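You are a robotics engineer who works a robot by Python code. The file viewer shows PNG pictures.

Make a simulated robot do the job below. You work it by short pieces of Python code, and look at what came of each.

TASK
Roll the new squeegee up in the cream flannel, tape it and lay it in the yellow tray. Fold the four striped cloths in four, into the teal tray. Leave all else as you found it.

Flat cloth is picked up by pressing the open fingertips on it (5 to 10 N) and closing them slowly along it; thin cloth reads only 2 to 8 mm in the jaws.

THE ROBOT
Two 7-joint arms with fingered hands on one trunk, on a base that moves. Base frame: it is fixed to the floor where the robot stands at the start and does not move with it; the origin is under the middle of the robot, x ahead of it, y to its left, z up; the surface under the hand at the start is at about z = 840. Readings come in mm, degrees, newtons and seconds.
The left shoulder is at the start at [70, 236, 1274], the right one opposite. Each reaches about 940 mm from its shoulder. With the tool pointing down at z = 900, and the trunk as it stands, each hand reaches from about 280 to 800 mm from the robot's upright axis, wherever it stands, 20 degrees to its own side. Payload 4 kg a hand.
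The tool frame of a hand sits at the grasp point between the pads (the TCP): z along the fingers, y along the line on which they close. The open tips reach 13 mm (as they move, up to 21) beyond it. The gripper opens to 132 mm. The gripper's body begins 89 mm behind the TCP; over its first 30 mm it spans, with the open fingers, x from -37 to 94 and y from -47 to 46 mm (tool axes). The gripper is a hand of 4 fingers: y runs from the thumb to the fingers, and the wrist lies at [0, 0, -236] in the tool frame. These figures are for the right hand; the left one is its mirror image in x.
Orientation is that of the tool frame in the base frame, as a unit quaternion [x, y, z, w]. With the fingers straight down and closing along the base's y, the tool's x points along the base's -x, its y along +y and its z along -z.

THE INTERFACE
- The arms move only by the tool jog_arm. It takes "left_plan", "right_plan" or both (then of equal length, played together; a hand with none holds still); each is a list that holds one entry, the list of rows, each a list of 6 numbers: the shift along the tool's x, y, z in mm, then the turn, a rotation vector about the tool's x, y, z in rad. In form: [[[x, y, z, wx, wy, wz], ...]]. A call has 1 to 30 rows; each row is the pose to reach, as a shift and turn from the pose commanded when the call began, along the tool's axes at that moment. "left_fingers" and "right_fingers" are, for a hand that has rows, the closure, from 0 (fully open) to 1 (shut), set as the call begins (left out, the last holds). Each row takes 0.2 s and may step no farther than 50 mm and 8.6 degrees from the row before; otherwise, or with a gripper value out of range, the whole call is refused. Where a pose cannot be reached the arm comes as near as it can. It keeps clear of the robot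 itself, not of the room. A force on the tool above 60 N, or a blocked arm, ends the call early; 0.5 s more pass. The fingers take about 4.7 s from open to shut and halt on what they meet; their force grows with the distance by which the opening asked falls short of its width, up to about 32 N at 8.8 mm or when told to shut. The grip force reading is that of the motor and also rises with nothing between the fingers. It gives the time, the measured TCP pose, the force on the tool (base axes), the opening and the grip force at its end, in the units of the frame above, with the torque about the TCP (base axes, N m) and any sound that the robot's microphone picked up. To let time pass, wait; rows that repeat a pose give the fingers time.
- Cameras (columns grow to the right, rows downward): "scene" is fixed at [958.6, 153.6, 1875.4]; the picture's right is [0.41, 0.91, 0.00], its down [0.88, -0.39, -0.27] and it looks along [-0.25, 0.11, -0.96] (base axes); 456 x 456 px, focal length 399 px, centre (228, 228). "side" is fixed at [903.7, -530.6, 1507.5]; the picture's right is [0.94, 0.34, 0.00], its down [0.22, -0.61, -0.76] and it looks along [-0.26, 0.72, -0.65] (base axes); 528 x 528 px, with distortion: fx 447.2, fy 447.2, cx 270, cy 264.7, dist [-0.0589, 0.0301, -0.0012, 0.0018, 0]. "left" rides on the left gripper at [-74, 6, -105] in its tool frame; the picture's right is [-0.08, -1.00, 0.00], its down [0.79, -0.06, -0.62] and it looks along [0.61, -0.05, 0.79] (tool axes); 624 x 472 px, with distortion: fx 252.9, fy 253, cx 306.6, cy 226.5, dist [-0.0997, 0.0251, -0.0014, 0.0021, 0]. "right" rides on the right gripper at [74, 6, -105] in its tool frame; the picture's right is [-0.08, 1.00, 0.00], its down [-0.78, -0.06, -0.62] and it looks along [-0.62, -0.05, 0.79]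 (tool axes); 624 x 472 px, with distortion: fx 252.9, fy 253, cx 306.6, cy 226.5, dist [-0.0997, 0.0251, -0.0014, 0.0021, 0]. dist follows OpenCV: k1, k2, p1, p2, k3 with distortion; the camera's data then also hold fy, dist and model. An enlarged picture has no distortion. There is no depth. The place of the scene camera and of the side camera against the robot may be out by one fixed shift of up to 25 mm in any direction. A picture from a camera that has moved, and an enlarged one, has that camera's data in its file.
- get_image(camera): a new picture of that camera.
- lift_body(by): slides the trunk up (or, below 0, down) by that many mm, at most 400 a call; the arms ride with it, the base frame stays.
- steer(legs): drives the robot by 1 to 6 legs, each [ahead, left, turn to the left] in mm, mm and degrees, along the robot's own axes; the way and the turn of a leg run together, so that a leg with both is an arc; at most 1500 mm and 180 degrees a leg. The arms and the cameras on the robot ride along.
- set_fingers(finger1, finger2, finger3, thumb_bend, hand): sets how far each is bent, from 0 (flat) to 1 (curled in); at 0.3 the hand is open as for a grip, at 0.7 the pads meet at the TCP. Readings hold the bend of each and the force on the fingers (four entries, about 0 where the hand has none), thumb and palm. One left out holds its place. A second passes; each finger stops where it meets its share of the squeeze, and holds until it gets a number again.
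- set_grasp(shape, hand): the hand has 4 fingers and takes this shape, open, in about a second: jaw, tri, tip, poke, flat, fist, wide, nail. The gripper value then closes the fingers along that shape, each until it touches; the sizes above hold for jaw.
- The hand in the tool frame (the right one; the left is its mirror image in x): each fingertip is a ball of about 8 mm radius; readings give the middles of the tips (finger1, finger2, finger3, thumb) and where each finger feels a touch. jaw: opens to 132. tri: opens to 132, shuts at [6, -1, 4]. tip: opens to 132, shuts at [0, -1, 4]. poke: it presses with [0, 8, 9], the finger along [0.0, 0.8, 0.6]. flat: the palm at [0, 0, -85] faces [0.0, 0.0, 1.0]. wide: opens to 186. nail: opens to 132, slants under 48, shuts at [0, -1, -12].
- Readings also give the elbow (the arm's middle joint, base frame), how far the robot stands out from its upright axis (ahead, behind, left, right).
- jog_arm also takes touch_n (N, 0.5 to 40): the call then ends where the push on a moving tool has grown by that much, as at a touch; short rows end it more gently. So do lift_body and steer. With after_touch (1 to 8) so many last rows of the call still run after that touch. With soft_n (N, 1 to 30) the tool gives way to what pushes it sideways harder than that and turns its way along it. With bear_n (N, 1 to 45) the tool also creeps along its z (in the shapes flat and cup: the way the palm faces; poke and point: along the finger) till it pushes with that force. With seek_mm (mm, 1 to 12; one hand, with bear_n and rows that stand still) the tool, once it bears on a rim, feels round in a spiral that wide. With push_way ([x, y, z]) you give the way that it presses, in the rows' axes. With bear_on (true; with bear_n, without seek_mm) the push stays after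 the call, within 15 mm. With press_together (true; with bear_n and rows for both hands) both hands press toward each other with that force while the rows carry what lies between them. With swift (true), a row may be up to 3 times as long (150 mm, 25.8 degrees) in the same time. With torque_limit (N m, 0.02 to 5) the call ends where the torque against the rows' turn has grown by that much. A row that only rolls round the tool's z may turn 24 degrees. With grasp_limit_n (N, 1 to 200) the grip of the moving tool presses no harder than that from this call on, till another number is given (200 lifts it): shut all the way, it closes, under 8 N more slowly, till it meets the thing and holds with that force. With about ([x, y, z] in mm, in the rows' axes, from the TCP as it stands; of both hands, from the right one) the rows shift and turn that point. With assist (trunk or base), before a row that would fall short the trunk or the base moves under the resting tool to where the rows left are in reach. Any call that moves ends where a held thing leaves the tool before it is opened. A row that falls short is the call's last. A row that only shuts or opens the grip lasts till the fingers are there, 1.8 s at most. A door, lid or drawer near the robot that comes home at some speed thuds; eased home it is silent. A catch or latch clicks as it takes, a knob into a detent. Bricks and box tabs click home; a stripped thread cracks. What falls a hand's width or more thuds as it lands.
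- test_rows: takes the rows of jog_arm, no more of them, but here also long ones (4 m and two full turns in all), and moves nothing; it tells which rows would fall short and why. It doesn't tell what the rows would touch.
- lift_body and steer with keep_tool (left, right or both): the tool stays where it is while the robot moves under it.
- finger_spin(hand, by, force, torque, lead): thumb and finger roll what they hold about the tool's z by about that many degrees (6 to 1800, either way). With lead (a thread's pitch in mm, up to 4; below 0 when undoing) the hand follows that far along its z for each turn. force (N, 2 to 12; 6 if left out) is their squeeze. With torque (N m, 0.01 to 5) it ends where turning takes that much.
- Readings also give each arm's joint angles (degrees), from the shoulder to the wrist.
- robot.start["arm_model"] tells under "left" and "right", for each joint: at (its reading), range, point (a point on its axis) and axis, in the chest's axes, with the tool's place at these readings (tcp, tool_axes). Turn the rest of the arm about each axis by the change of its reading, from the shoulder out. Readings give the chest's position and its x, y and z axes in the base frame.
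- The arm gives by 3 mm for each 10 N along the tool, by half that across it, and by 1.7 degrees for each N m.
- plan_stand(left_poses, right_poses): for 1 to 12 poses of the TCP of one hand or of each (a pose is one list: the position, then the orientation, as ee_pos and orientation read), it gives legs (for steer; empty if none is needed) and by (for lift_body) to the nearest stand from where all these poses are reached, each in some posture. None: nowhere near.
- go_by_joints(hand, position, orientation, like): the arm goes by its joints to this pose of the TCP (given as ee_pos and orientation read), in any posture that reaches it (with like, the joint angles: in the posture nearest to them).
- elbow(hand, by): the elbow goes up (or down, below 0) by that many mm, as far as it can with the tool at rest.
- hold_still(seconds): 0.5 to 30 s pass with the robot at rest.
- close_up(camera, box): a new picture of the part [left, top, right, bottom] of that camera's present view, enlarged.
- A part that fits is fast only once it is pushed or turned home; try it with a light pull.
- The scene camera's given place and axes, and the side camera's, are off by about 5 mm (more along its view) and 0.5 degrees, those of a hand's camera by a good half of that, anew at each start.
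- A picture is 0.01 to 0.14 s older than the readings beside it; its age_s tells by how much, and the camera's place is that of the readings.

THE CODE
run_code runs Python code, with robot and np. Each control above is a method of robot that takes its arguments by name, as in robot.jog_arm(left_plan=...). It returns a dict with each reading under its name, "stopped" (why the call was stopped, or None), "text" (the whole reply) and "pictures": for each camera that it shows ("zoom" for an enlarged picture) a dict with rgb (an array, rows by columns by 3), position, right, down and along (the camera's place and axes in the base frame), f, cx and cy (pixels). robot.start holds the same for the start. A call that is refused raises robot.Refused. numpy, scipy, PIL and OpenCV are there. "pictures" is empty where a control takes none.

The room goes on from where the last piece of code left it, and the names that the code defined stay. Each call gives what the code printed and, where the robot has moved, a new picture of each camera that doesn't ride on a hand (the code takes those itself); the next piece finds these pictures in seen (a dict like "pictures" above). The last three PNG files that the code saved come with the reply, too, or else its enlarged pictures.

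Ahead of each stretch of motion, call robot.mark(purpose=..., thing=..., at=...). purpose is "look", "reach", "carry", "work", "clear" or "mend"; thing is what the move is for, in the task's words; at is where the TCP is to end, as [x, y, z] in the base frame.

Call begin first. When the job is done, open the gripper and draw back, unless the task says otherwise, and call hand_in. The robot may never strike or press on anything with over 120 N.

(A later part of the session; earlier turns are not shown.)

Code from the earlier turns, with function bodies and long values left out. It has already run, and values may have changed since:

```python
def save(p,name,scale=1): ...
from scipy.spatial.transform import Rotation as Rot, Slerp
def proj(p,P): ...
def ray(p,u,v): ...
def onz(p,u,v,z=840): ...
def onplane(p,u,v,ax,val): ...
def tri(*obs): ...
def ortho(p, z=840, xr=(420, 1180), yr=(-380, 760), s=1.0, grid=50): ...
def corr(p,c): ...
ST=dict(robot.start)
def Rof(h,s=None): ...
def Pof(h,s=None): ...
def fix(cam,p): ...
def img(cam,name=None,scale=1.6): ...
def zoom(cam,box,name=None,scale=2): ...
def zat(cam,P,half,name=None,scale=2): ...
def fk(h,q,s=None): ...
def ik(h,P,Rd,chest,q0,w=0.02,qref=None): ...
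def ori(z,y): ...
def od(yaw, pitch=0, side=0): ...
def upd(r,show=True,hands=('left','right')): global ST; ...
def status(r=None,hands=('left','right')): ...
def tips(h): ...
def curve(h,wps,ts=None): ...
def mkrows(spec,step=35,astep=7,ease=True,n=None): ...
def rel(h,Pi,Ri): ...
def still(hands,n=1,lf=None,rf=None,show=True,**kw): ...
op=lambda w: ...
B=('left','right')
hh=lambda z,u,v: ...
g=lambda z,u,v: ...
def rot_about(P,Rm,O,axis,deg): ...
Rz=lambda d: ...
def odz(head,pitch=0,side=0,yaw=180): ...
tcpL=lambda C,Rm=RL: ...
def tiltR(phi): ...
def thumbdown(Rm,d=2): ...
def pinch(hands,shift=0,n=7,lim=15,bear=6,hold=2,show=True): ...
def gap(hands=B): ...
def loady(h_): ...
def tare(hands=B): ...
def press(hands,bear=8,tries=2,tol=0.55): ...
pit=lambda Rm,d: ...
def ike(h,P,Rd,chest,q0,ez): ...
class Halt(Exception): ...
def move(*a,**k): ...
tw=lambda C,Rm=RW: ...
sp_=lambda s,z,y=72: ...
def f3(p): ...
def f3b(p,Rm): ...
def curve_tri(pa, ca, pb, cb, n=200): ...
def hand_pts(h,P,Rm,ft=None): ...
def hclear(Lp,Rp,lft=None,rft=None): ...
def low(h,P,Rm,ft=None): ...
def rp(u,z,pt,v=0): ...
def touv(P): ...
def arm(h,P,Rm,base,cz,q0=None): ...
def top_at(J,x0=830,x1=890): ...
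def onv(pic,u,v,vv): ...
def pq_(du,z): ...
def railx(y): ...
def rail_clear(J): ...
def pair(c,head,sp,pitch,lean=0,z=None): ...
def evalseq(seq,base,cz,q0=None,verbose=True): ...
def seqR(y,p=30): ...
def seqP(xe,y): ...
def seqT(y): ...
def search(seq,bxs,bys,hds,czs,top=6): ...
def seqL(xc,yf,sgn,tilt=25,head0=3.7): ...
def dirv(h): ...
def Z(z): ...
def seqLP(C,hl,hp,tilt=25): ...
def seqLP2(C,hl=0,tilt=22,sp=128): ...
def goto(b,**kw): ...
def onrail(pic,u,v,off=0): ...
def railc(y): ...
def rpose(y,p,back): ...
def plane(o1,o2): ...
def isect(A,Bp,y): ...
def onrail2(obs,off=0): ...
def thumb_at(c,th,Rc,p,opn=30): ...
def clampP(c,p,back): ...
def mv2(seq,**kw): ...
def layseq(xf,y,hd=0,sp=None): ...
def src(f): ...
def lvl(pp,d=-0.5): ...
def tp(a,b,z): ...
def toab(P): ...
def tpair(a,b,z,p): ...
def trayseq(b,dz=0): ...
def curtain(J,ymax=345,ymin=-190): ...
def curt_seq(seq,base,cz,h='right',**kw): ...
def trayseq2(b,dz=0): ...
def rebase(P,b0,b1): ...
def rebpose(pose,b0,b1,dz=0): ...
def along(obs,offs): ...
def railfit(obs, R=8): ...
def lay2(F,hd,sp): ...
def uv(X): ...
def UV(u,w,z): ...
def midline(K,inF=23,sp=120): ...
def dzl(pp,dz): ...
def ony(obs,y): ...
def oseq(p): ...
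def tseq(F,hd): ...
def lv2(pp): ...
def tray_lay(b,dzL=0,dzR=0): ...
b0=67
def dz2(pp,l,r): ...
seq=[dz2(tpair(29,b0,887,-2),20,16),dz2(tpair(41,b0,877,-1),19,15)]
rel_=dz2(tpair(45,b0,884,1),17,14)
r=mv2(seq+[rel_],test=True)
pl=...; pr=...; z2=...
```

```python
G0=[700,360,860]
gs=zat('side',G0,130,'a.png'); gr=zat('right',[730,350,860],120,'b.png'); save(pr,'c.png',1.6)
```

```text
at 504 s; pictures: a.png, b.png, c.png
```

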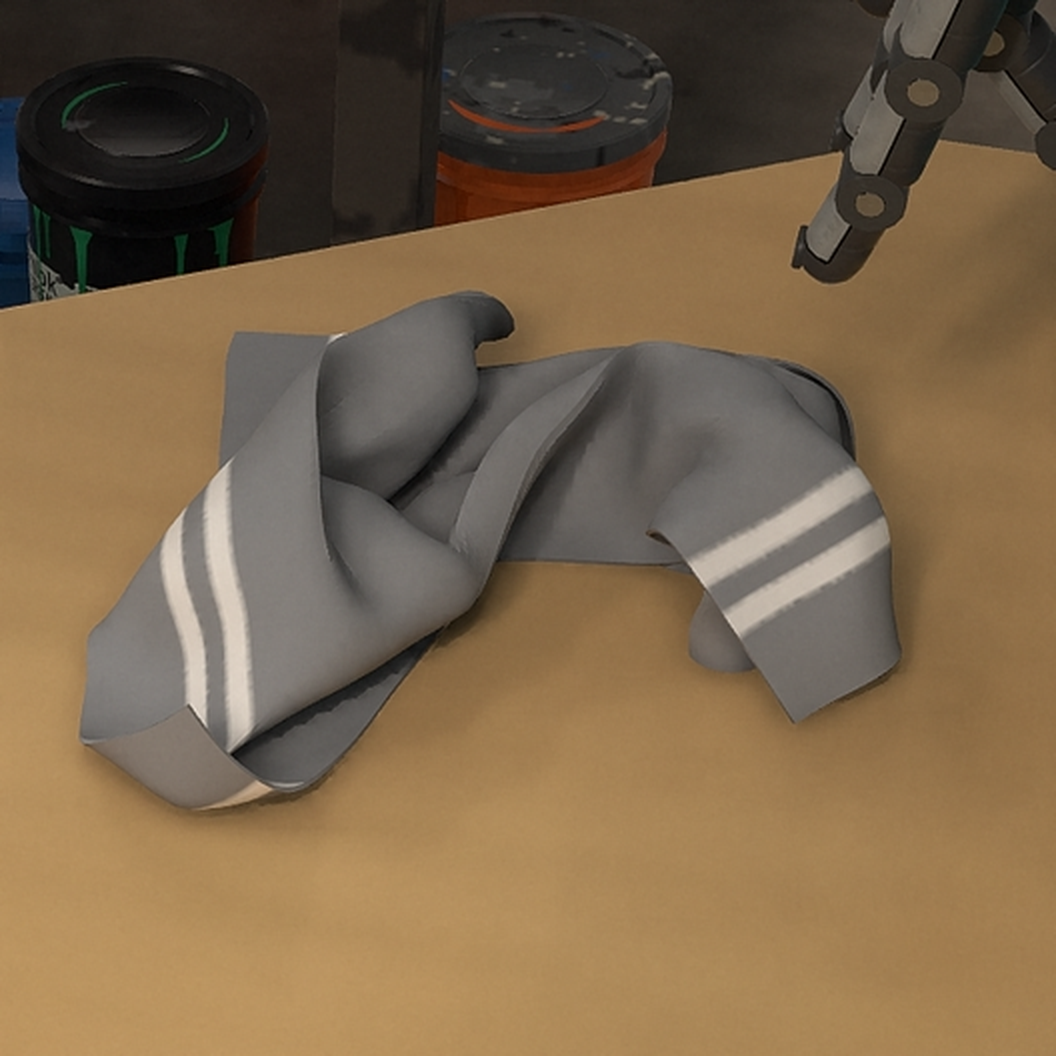

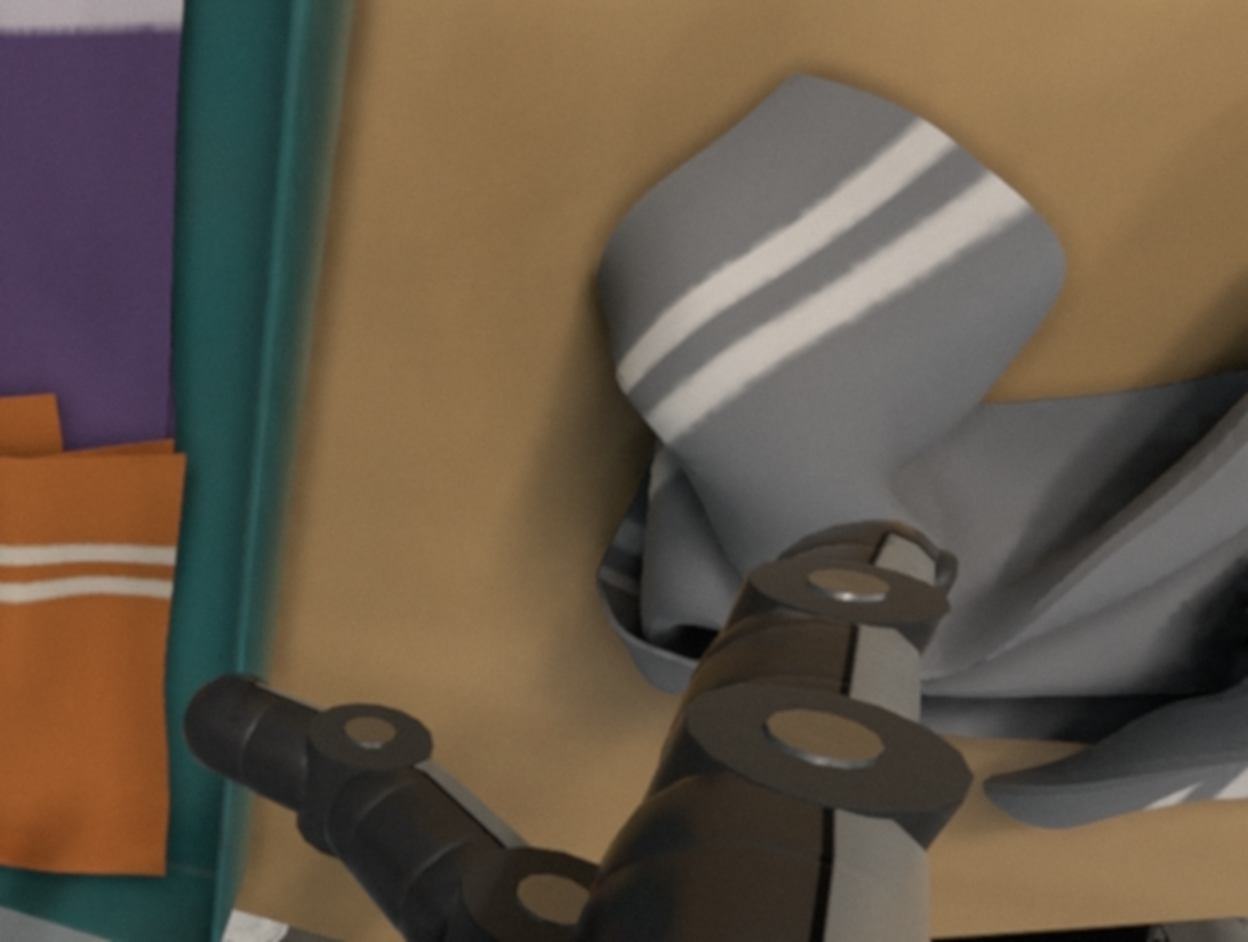

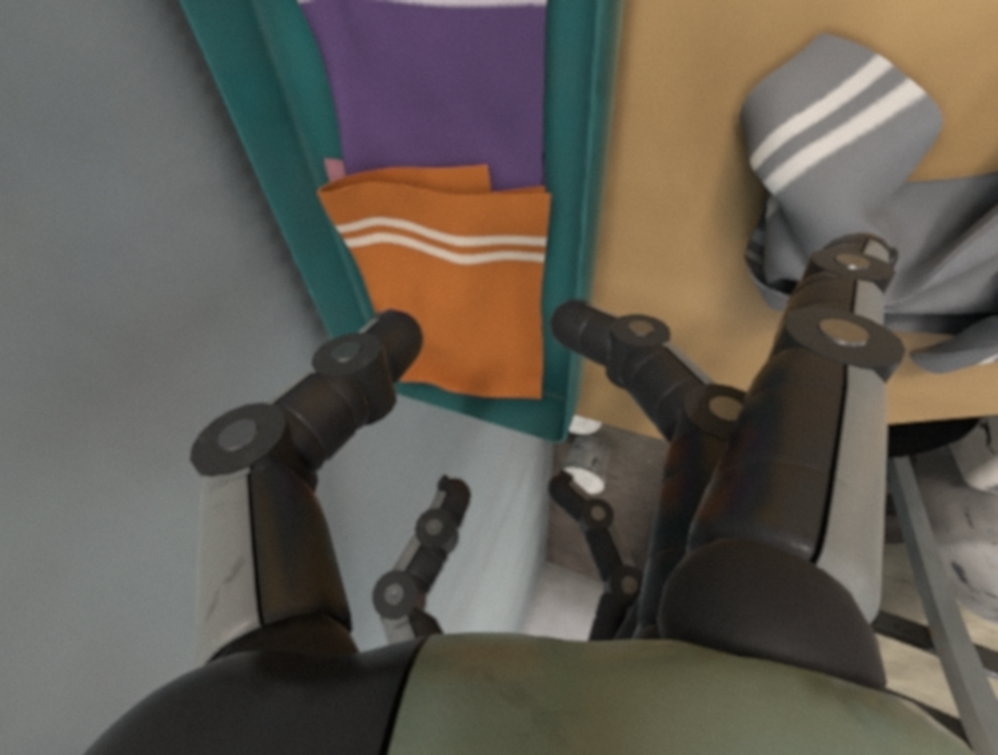

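```python
BG=(150,335,0)
robot.mark(purpose='reach',thing='grey striped cloth: two corners of one end',at=[625,350,960])
r=goto(BG)
if not r['stopped']:
    gsc=zat('scene',[690,360,860],140)
    seq=[(([622,440,965],odz(0,8,0)),([640,245,965],odz(15,8,0)))]
    seq=[tuple((np.array(P,float),Rm) for P,Rm in s) for s in seq]
    r=mv2(seq,test=True)
    if 'every row' in r['text']:
        mv2(seq,step=20,lf=op(36),rf=op(44))
        pl=img('left','a.png'); pr=img('right','b.png'); gsc=zat('scene',[690,360,860],140,'c.png')
```

```text
t 506.4 stopped: None | []
  L [669.2, 398.0, 984.5] z [0.4, -0.14, -0.91] y [-0.91, 0.05, -0.41] F [-0.9, 0.1, 0.6] w 40.3 g 0.1 ff [0.1, 0.1, 0.1, 0.0, 0.0, 0.0] q [115, 26, -118, 123, -58, -15, 0] el [526.0, 696.0, 1392.0]
  R [664.3, 280.2, 985.3] z [0.41, 0.1, -0.91] y [-0.91, 0.04, -0.41] F [-0.3, 0.3, 0.2] w 40.5 g 0.1 ff [0.0, 0.0, 0.1, 0.0, 0.0, 0.1] q [111, 24, -113, 123, -65, -16, 8] el [535.9, -13.1, 1377.0]
base [155.5, 333.9, -0.1] [157.7, 335.1, 1269.6]
rows 5 every row is in reach
left fingertips at the last pose, as now bent (base frame): [[519.0, 463.0, 962.0], [596.0, 441.0, 956.0], [522.0, 417.0, 961.0], [653.0, 441.0, 965.0]]
right fingertips at the last pose, as now bent (base frame): [[552.0, 198.0, 959.0], [615.0, 239.0, 956.0], [542.0, 243.0, 957.0], [670.0, 254.0, 966.0]]
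t 508.5 stopped: None | ["left joints allow a turn about the tool's z of: [180.0, -170.0]", "right joints allow a turn about the tool's z of: [190.0, -160.0]"]
  L [622.0, 440.5, 964.7] z [0.14, -0.0, -0.99] y [-0.99, -0.01, -0.14] F [-0.3, 0.0, 0.5] w 34.4 g 0.1 ff [0.1, 0.0, 0.1, 0.0, 0.0, 0.0] q [114, 26, -118, 121, -65, 2, 2] el [526.9, 696.0, 1390.0]
  R [640.6, 245.8, 964.2] z [0.13, 0.04, -0.99] y [-0.96, -0.26, -0.14] F [0.0, 0.2, 0.4] w 43.9 g 0.1 ff [0.1, 0.0, 0.1, 0.0, 0.0, 0.0] q [111, 26, -114, 116, -66, 3, -17] el [533.0, -23.9, 1373.0]
at 509 s; pictures: scene, side, a.png, b.png, c.png
```

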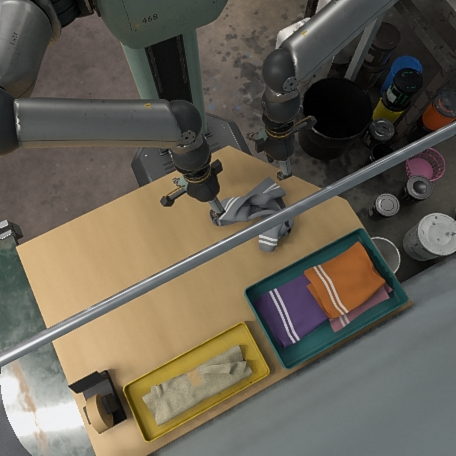

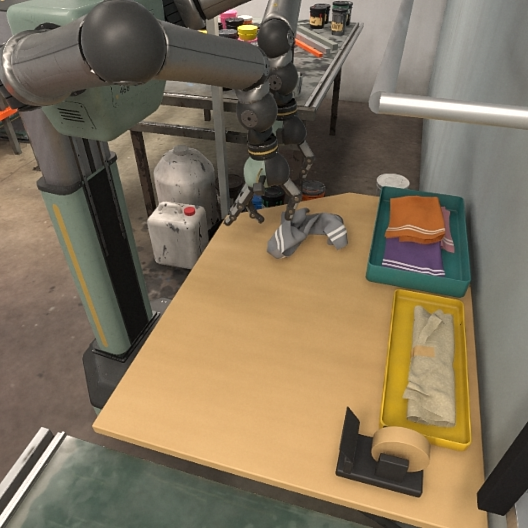

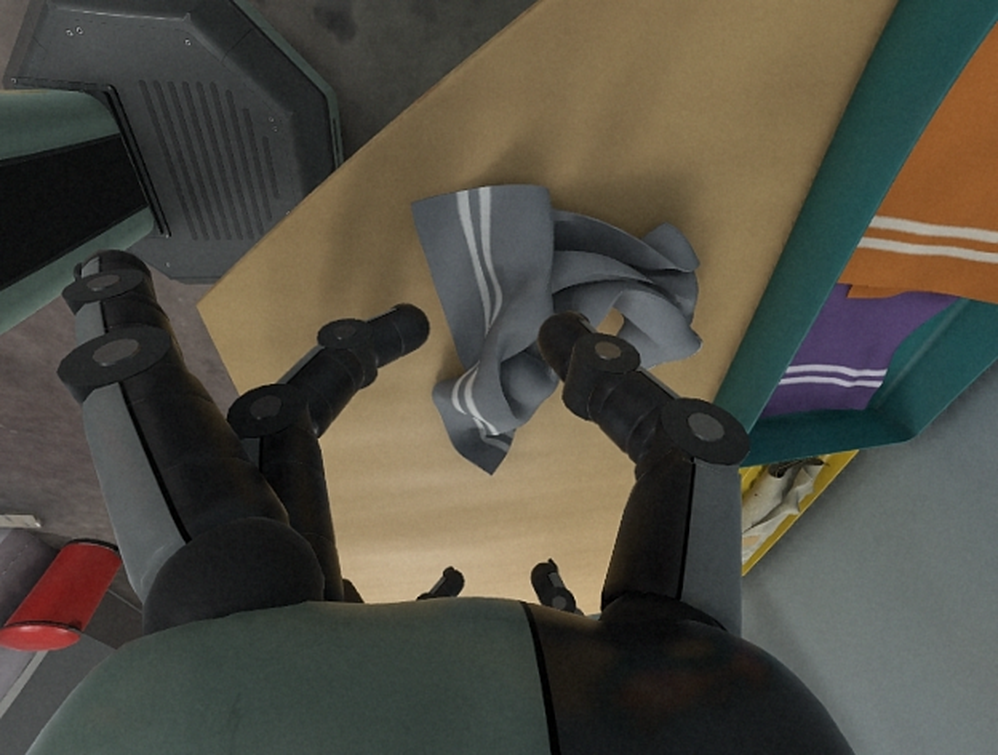

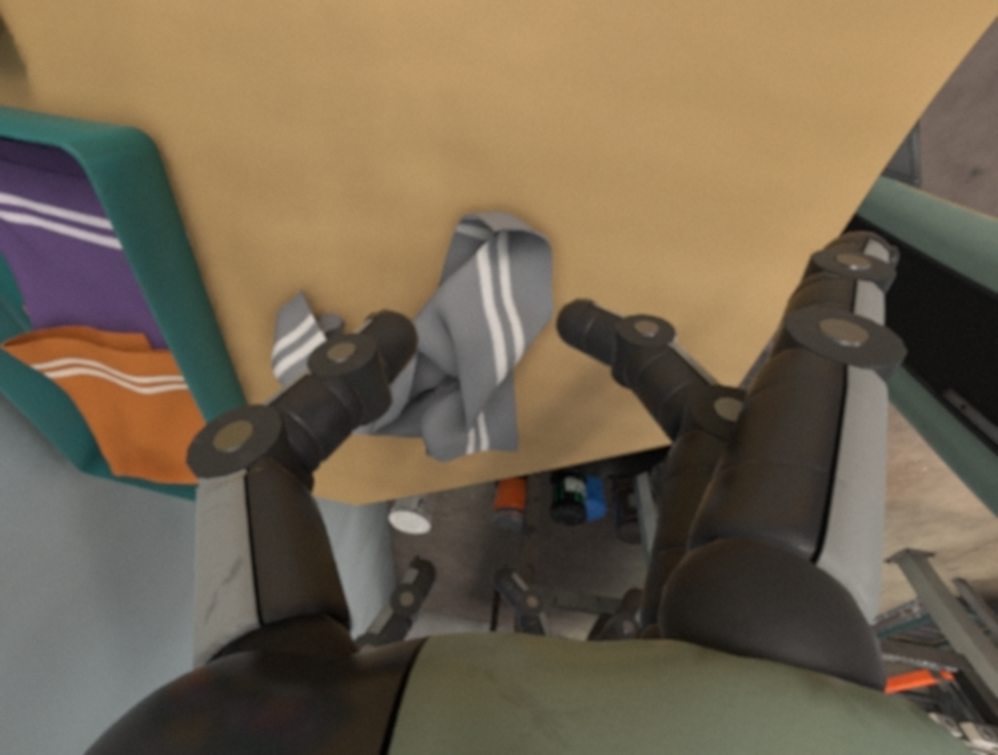

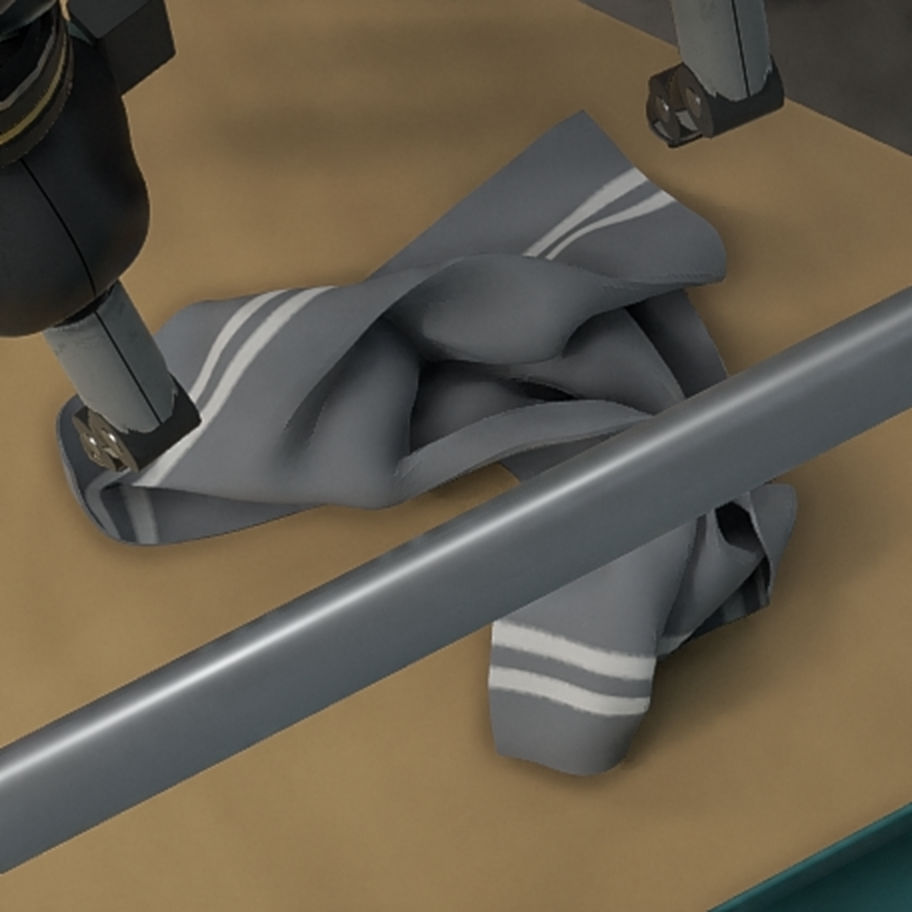

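```python
gl=zoom('left',[235,100,375,205],'a.png'); gl2=zoom('left',[255,215,365,305],'b.png'); gr=zoom('right',[255,120,365,205],'c.png')
```

```text
at 509 s; pictures: a.png, b.png, c.png
```

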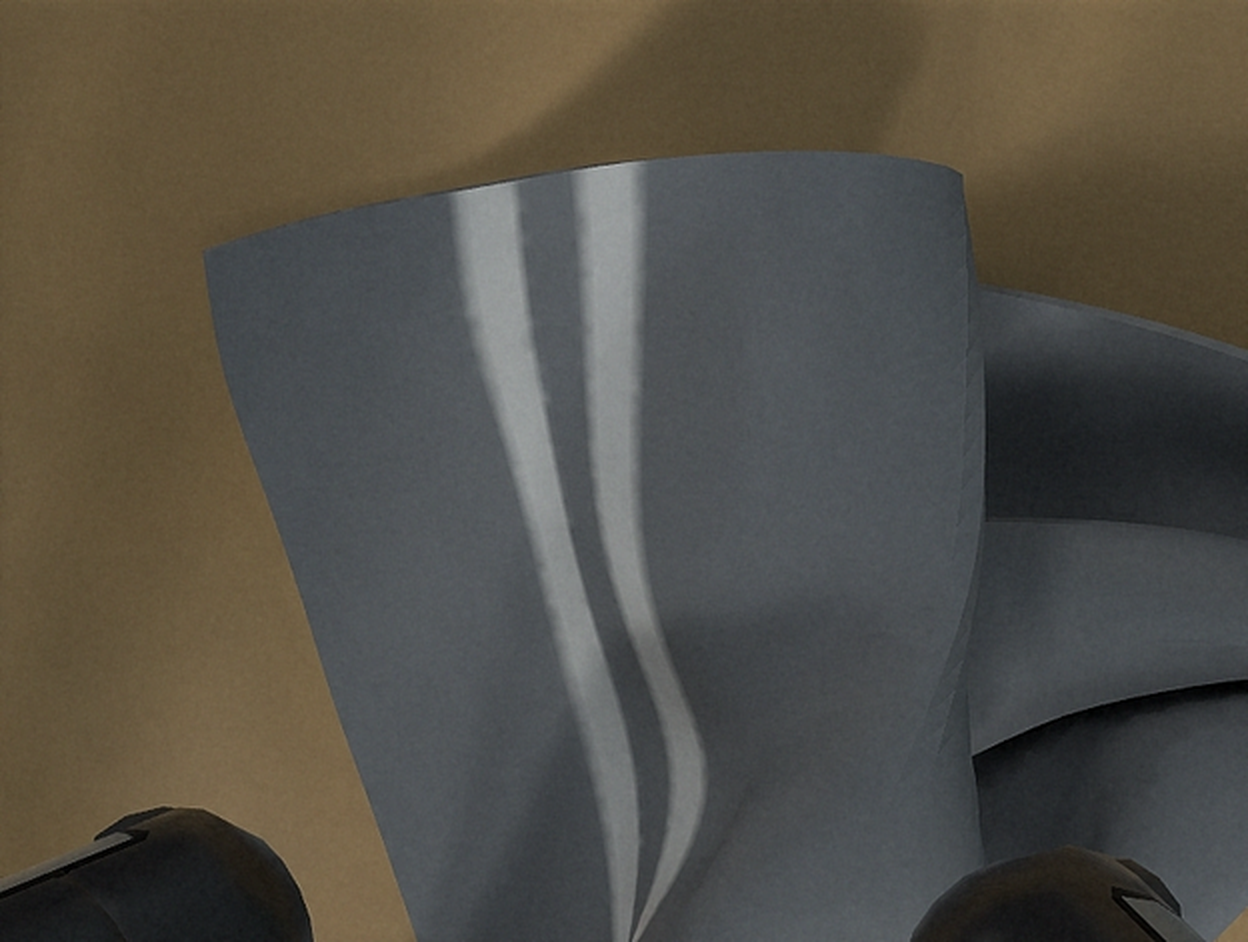

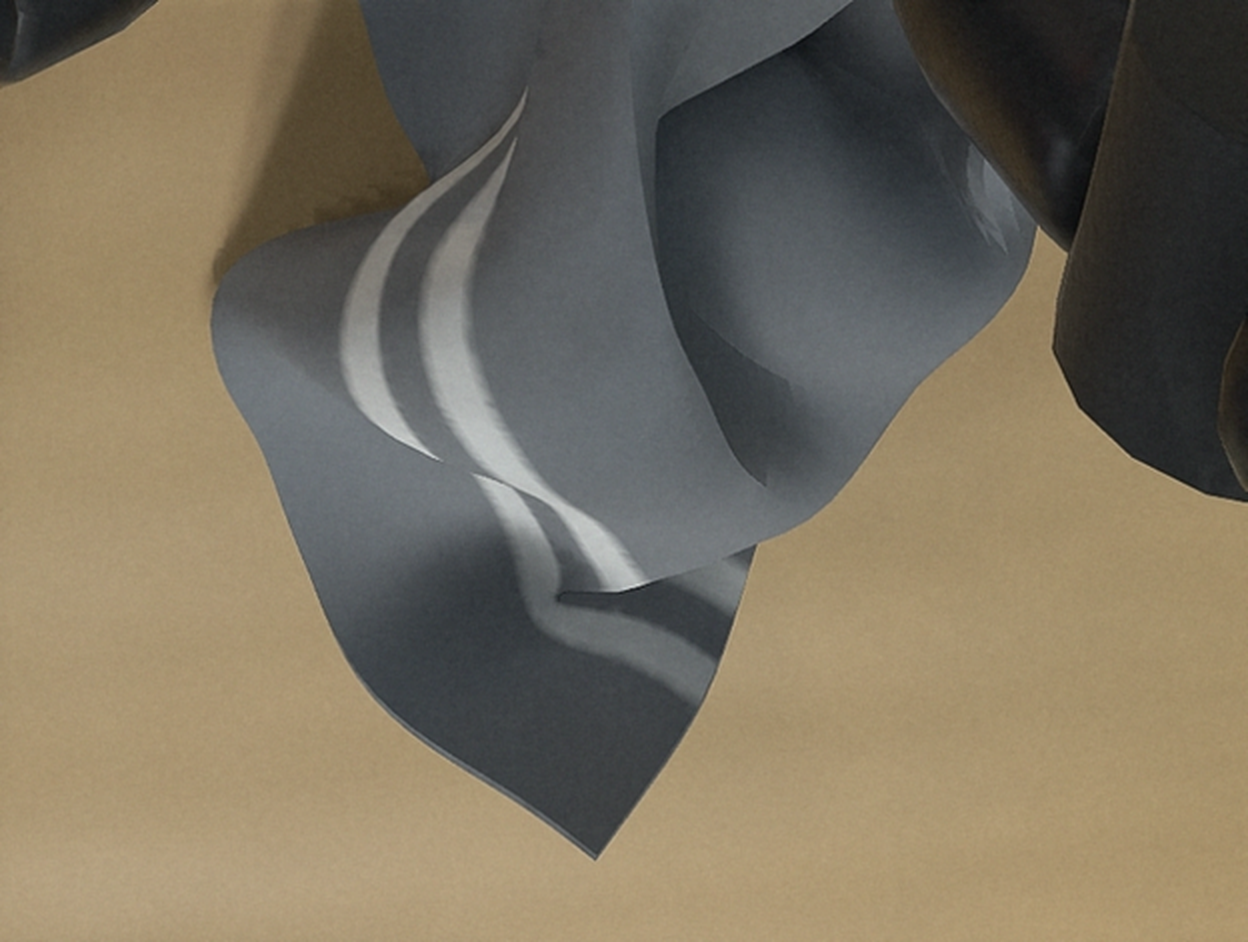

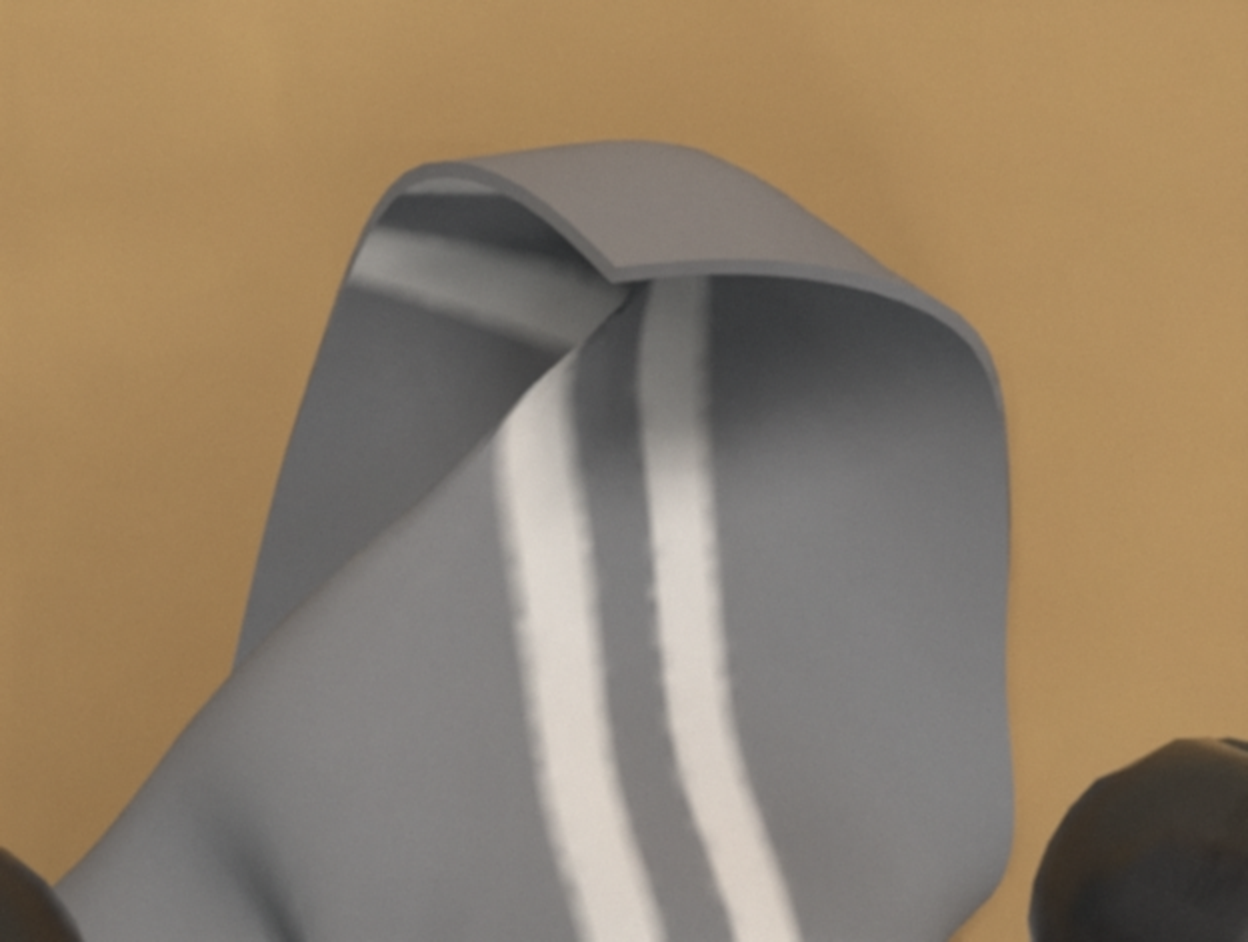

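```python
print('B tip',tri(hh(gl2,596,860),hh(gr,613,282),hh(gs,190,707)))
print('B near bend',tri(hh(gl2,365,685),hh(gr,995,370),hh(gs,85,742)))
print('B stripe1',tri(hh(gl2,710,680),hh(gr,410,185),hh(gs,268,785)))
print('kink',tri(hh(gl2,562,597),hh(gr,630,290)))
print('near fold',tri(hh(gl2,213,320),hh(gr,1010,860),hh(gs,90,635)))
print('A',tri(hh(gl,205,252),hh(gsc,583,111),hh(gs,235,332)))
print('A s1',tri(hh(gl,485,187),hh(gsc,640,173)),'A s2',tri(hh(gl,608,166),hh(gsc,668,197)),'ear',tri(hh(gl,963,177),hh(gsc,725,275)))
print('short edge',[onz(*hh(gl,u,v),841).round(1) for u,v in ((228,385),(300,590),(413,940))],[onz(*hh(gsc,u,v),841).round(1) for u,v in ((540,145),(460,205),(378,272))])
```

```text
B tip (array([650.1, 243.5, 879.7]), [1.3, 1.7, 0.5])
B near bend (array([621.9, 251.6, 856.9]), [2.7, 3.0, 0.5])
B stripe1 (array([667.8, 248.7, 857.4]), [1.4, 1.6, 0.6])
kink (array([649.6, 255.8, 847.9]), [1.1, 1.1])
near fold (array([604.7, 303.2, 844.7]), [2.0, 2.0, 1.2])
A (array([595.3, 446.2, 844.6]), [1.8, 2.6, 1.8])
A s1 (array([623.4, 453.9, 851.2]), [0.5, 0.5]) A s2 (array([634.9, 457.3, 854. ]), [0.9, 0.9]) ear (array([667.6, 459.8, 860.8]), [1.2, 1.2])
short edge [array([598. , 430.2, 841. ]), array([604.9, 407.5, 841. ]), array([618.1, 360.8, 841. ])] [array([598.6, 432.1, 841. ]), array([606.7, 399.9, 841. ]), array([616.6, 366.4, 841. ])]
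at 509 s; pictures: none, as the robot has not moved
```

```python
A=np.array([595,446.5,0.]); e=np.array([0.26,-0.965,0]); n_=np.array([0.965,0.26,0])
PA=A+36.5*e+13.5*n_; RA=thumbdown(odz(-75),0.5)
PB=np.array([649.5,241.5,0.]); RB=odz(86,0)
def gp(c,sp,pitch=0,hd=0,lean=0):
    c=np.array(c,float); vv=dirv(hd+90); T=Rz(hd)@Rot.from_rotvec([0,-np.radians(pitch),0]).as_matrix()
    return (c+vv*sp/2,T@odz(-85,lean)),(c-vv*sp/2,T@odz(85,lean))
Bn=tuple(ST['robot x, y, heading']); q0={h:np.array(ST[h+'_joint angles'],float) for h in B}
s=[((PA+Z(925),odz(-50,3)),(PB+Z(930),odz(60,3))),((PA+Z(857),RA),(PB+Z(867),RB)),gp([640,330,960],182,5),gp([660,325,1080],182,18),gp([660,320,1215],182,32),gp([620,320,1185],182,30),gp([700,320,1110],182,26),gp([800,320,1005],182,18),gp([700,320,920],182,6),gp([635,320,872],182,0)]
for cz in (1270,1380): print(evalseq(s,Bn,cz,q0))
print(hclear(*s[1]))
```

```text
0  l [112, 20, -124, 113, -56, 7, -50] e0/0 rail 202 el [542, 664, 1381] r [110, 22, -122, 107, -59, 10, -67] e0/0 rail 201 el [541, -8, 1369] arms 192
1  l [106, 13, -132, 107, -50, 6, -75] e0/0 rail 197 el [560, 625, 1349] r [106, 16, -130, 102, -53, 8, -93] e0/0 rail 221 el [557, 28, 1344] arms 172
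2  l [120, 17, -128, 113, -54, 11, -83] e0/0 rail 197 el [528, 648, 1423] r [117, 20, -125, 113, -58, 9, -86] e0/0 rail 209 el [529, 3, 1407] arms 182
3  l [134, 20, -122, 120, -59, 11, -79] e0/0 rail 196 el [477, 662, 1493] r [131, 24, -119, 121, -63, 9, -82] e0/0 rail 207 el [479, -20, 1476] arms 182
4  l [149, 22, -115, 123, -65, 14, -76] e0/0 rail 203 el [405, 674, 1551] r [146, 28, -112, 125, -70, 12, -80] e0/0 rail 215 el [409, -39, 1531] arms 182
5  l [149, 22, -113, 131, -64, 13, -69] e0/0 rail 241 el [406, 675, 1550] r [146, 29, -110, 133, -69, 12, -73] e0/0 rail 253 el [409, -41, 1530] arms 182
6  l [136, 18, -122, 117, -59, 6, -80] e0/0 rail 180 el [470, 655, 1504] r [134, 25, -120, 119, -63, 4, -84] e0/0 rail 190 el [470, -22, 1485] arms 182
7  l [119, 10, -131, 89, -51, 12, -96] e0/0 rail 110 el [535, 609, 1424] r [117, 16, -128, 91, -55, 9, -101] e0/0 rail 116 el [534, 27, 1412] arms 176
8  l [113, 12, -131, 99, -50, 11, -90] e0/0 rail 174 el [549, 619, 1389] r [111, 18, -129, 100, -54, 9, -95] e0/0 rail 187 el [545, 16, 1376] arms 178
9  l [108, 12, -132, 104, -49, 9, -87] e0/0 rail 195 el [557, 622, 1361] r [107, 18, -130, 106, -53, 7, -91] e0/0 rail 227 el [552, 12, 1349] arms 181
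11.1
0  l [100, 15, -133, 105, -47, -1, -53] e0/0 rail 179 el [564, 637, 1423] r [99, 17, -130, 100, -49, 2, -70] e0/0 rail 188 el [561, 17, 1415] arms 192
1  l [95, 7, -140, 95, -40, 1, -78] e0/0 rail 180 el [572, 590, 1386] r [94, 10, -138, 91, -43, 4, -95] e0/0 rail 202 el [570, 61, 1385] arms 172
2  l [109, 11, -138, 107, -43, 2, -84] e0/0 rail 175 el [558, 613, 1473] r [107, 15, -134, 107, -48, 0, -87] e0/0 rail 194 el [557, 33, 1458] arms 182
3  l [125, 13, -132, 119, -49, -3, -76] e0/0 rail 195 el [518, 627, 1560] r [122, 19, -129, 120, -54, -5, -80] e0/0 rail 205 el [519, 9, 1542] arms 181
4  l [142, 16, -124, 129, -56, -2, -68] e0/0 rail 203 el [448, 640, 1639] r [139, 23, -122, 131, -61, -4, -72] e0/0 rail 215 el [451, -13, 1619] arms 180
5  l [141, 14, -123, 135, -56, -4, -61] e0/0 rail 241 el [455, 629, 1636] r [138, 21, -122, 138, -61, -6, -65] e0/0 rail 253 el [459, -3, 1616] arms 177
6  l [127, 12, -133, 118, -49, -7, -76] e0/0 rail 180 el [510, 620, 1574] r [125, 19, -130, 120, -53, -10, -81] e0/0 rail 190 el [510, 6, 1556] arms 180
7  l [110, 5, -140, 86, -40, 5, -93] e0/0 rail 102 el [559, 582, 1478] r [108, 11, -136, 87, -44, 2, -99] e0/0 rail 108 el [558, 51, 1468] arms 180
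8  l [103, 6, -141, 91, -40, 6, -90] e0/0 rail 156 el [569, 585, 1434] r [101, 12, -137, 93, -44, 3, -95] e0/0 rail 174 el [566, 48, 1424] arms 180
9  l [97, 6, -141, 94, -39, 4, -88] e0/0 rail 176 el [572, 584, 1401] r [96, 12, -138, 95, -43, 2, -93] e0/0 rail 206 el [568, 47, 1392] arms 181
5.6
(np.float64(39.9), array([633., 358., 899.]), array([654., 301., 910.]))
at 509 s; pictures: none, as the robot has not moved
```

```python
seq=[((PA+Z(935),odz(-45,3)),(PB+Z(935),odz(55,3))),((PA+Z(902),RA),(PB+Z(905),RB)),((PA+Z(872),RA),(PB+Z(880),RB))]
r=mv2(seq,test=True)
if 'every row' in r['text']:
    robot.mark(purpose='reach',thing='grey striped cloth: two corners of one end',at=((PA+PB)/2+Z(865)).round().tolist())
    mv2(seq,step=20,lf=op(34),rf=op(24))
    pl=img('left','a.png'); pr=img('right','b.png'); z2=zat('side',[640,330,870],110,'c.png')
```

```text
rows 14 every row is in reach
left fingertips at the last pose, as now bent (base frame): [[614.0, 520.0, 885.0], [612.0, 440.0, 867.0], [570.0, 509.0, 885.0], [625.0, 388.0, 868.0]]
right fingertips at the last pose, as now bent (base frame): [[666.0, 142.0, 888.0], [648.0, 212.0, 875.0], [620.0, 148.0, 886.0], [652.0, 273.0, 878.0]]
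t 512.5 stopped: None | ["left joints allow a turn about the tool's z of: [100.0, -250.0]", "right joints allow a turn about the tool's z of: [270.0, -90.0]"]
  L [618.5, 416.0, 872.5] z [-0.0, 0.01, -1.0] y [-0.26, 0.97, 0.01] F [-0.4, -0.1, 0.5] w 32.9 g 0.1 ff [0.1, 0.1, 0.0, 0.0, 0.1, 0.0] q [108, 15, -129, 108, -53, 6, -75] el [555.9, 636.0, 1355.1]
  R [650.0, 241.7, 880.1] z [0.0, 0.0, -1.0] y [-0.07, -1.0, -0.0] F [-0.3, 0.4, 0.4] w 23.9 g 0.1 ff [0.0, 0.1, 0.1, 0.0, 0.0, 0.0] q [106, 18, -127, 104, -56, 8, -92] el [554.1, 18.9, 1347.9]
at 513 s; pictures: scene, side, a.png, b.png, c.png
```

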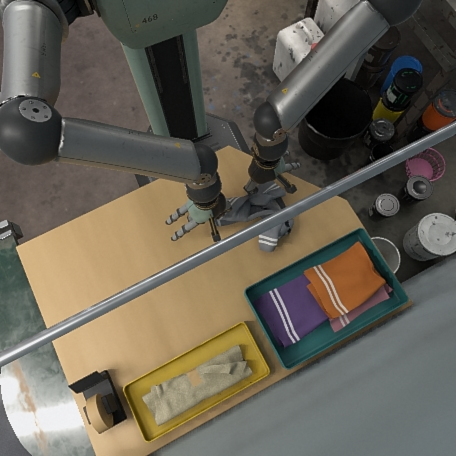

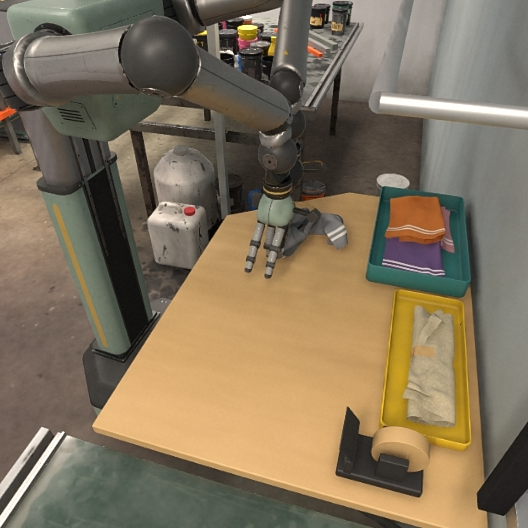

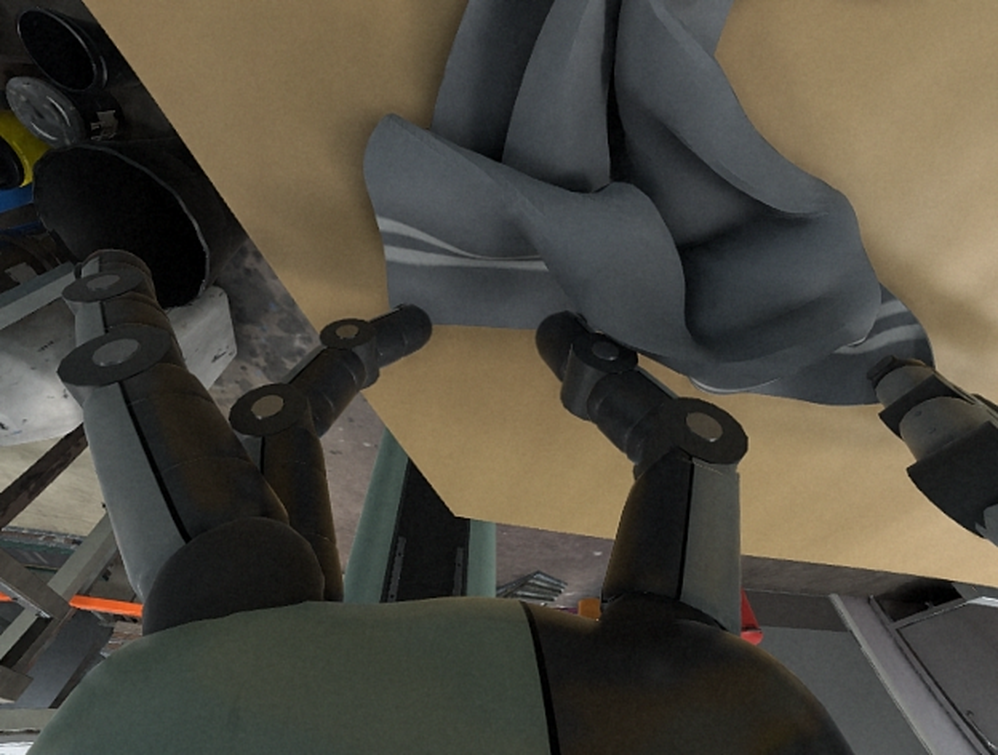

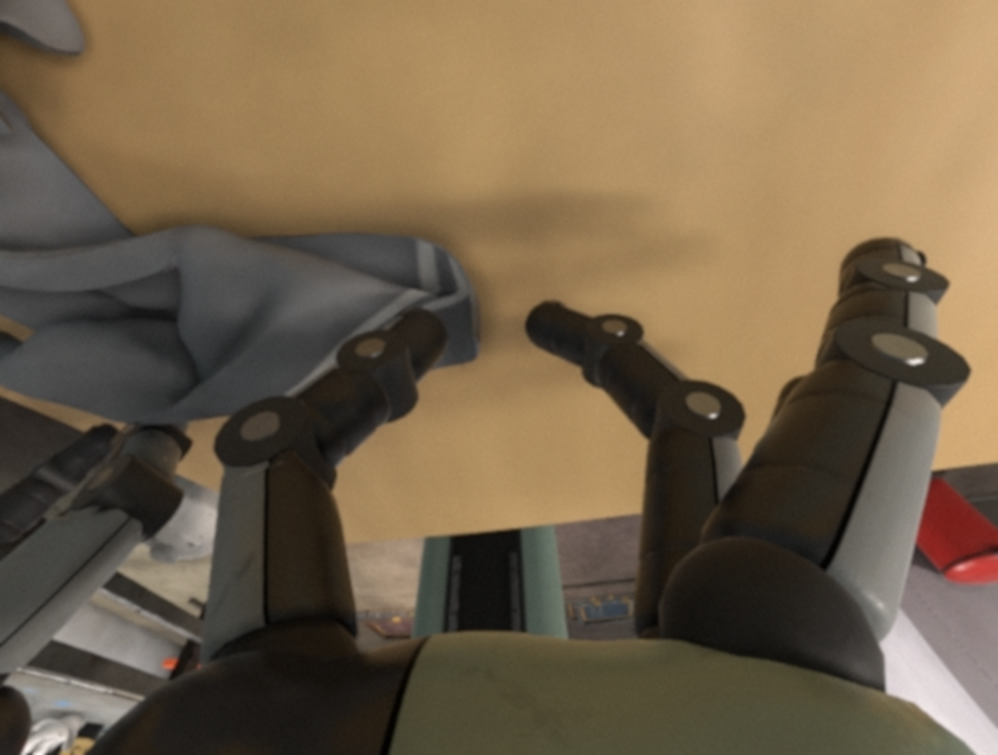

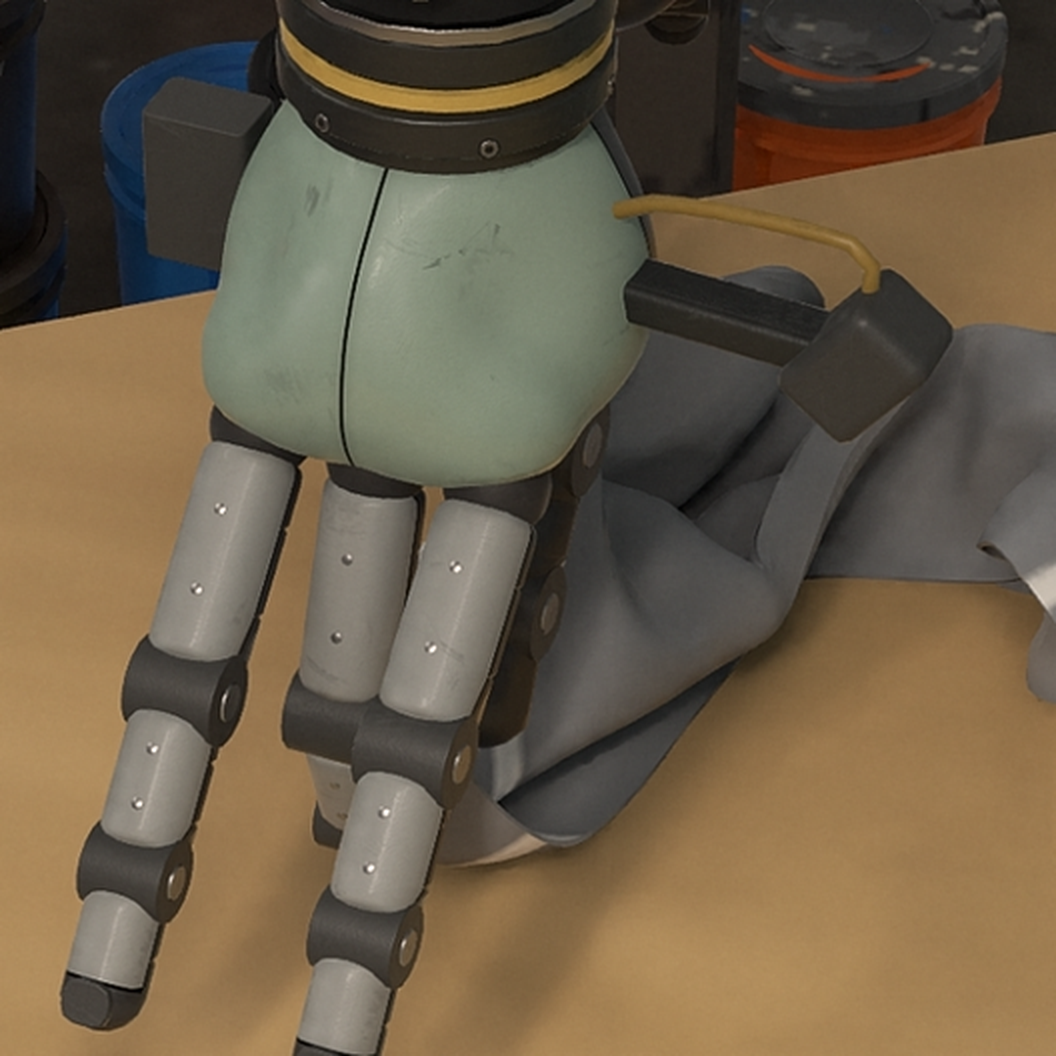

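```python
t=tips('left'); print([(np.array(proj(pl,[t[i][0],t[i][1],842]))*1.6).round() for i in (1,3)])
tare(B)
robot.mark(purpose='work',thing='grey striped cloth: pinch two corners',at=((PA+PB)/2+Z(862)).round().tolist())
mv2([((PA+Z(858),RA),(PB+Z(868)+[0,1.5,0],RB))],step=6)
press(['left'],tol=0.75)
pl=img('left','a.png'); pr=img('right','b.png')
```

```text
[array([423., 286.]), array([558., 292.])]
t 513.8 stopped: None | ["left joints allow a turn about the tool's z of: [100.0, -250.0]", "right joints allow a turn about the tool's z of: [270.0, -80.0]"]
  L [618.0, 413.8, 858.0] z [-0.0, 0.01, -1.0] y [-0.26, 0.97, 0.01] F [0.0, -0.2, 1.4] w 33.1 g 0.1 ff [0.0, 0.1, 0.1, 0.0, 0.1, 0.1] q [104, 15, -127, 107, -55, 4, -77] el [560.0, 637.9, 1336.0]
  R [648.7, 242.9, 867.7] z [-0.0, 0.0, -1.0] y [-0.06, -1.0, -0.0] F [-0.3, 0.2, 0.3] w 23.9 g 0.0 ff [0.0, 0.0, 0.1, 0.0, 0.1, 0.0] q [105, 17, -127, 103, -55, 7, -93] el [556.9, 22.0, 1339.0]
left Fz 8.1 load y -27 of 25 z 857.2 balls [869.3 852.8 869.9 853.5]
left Fz 6.4 load y -9 of 25 z 856.9 balls [867.2 852.1 867.7 852.7]
at 516 s; pictures: scene, side, a.png, b.png
```

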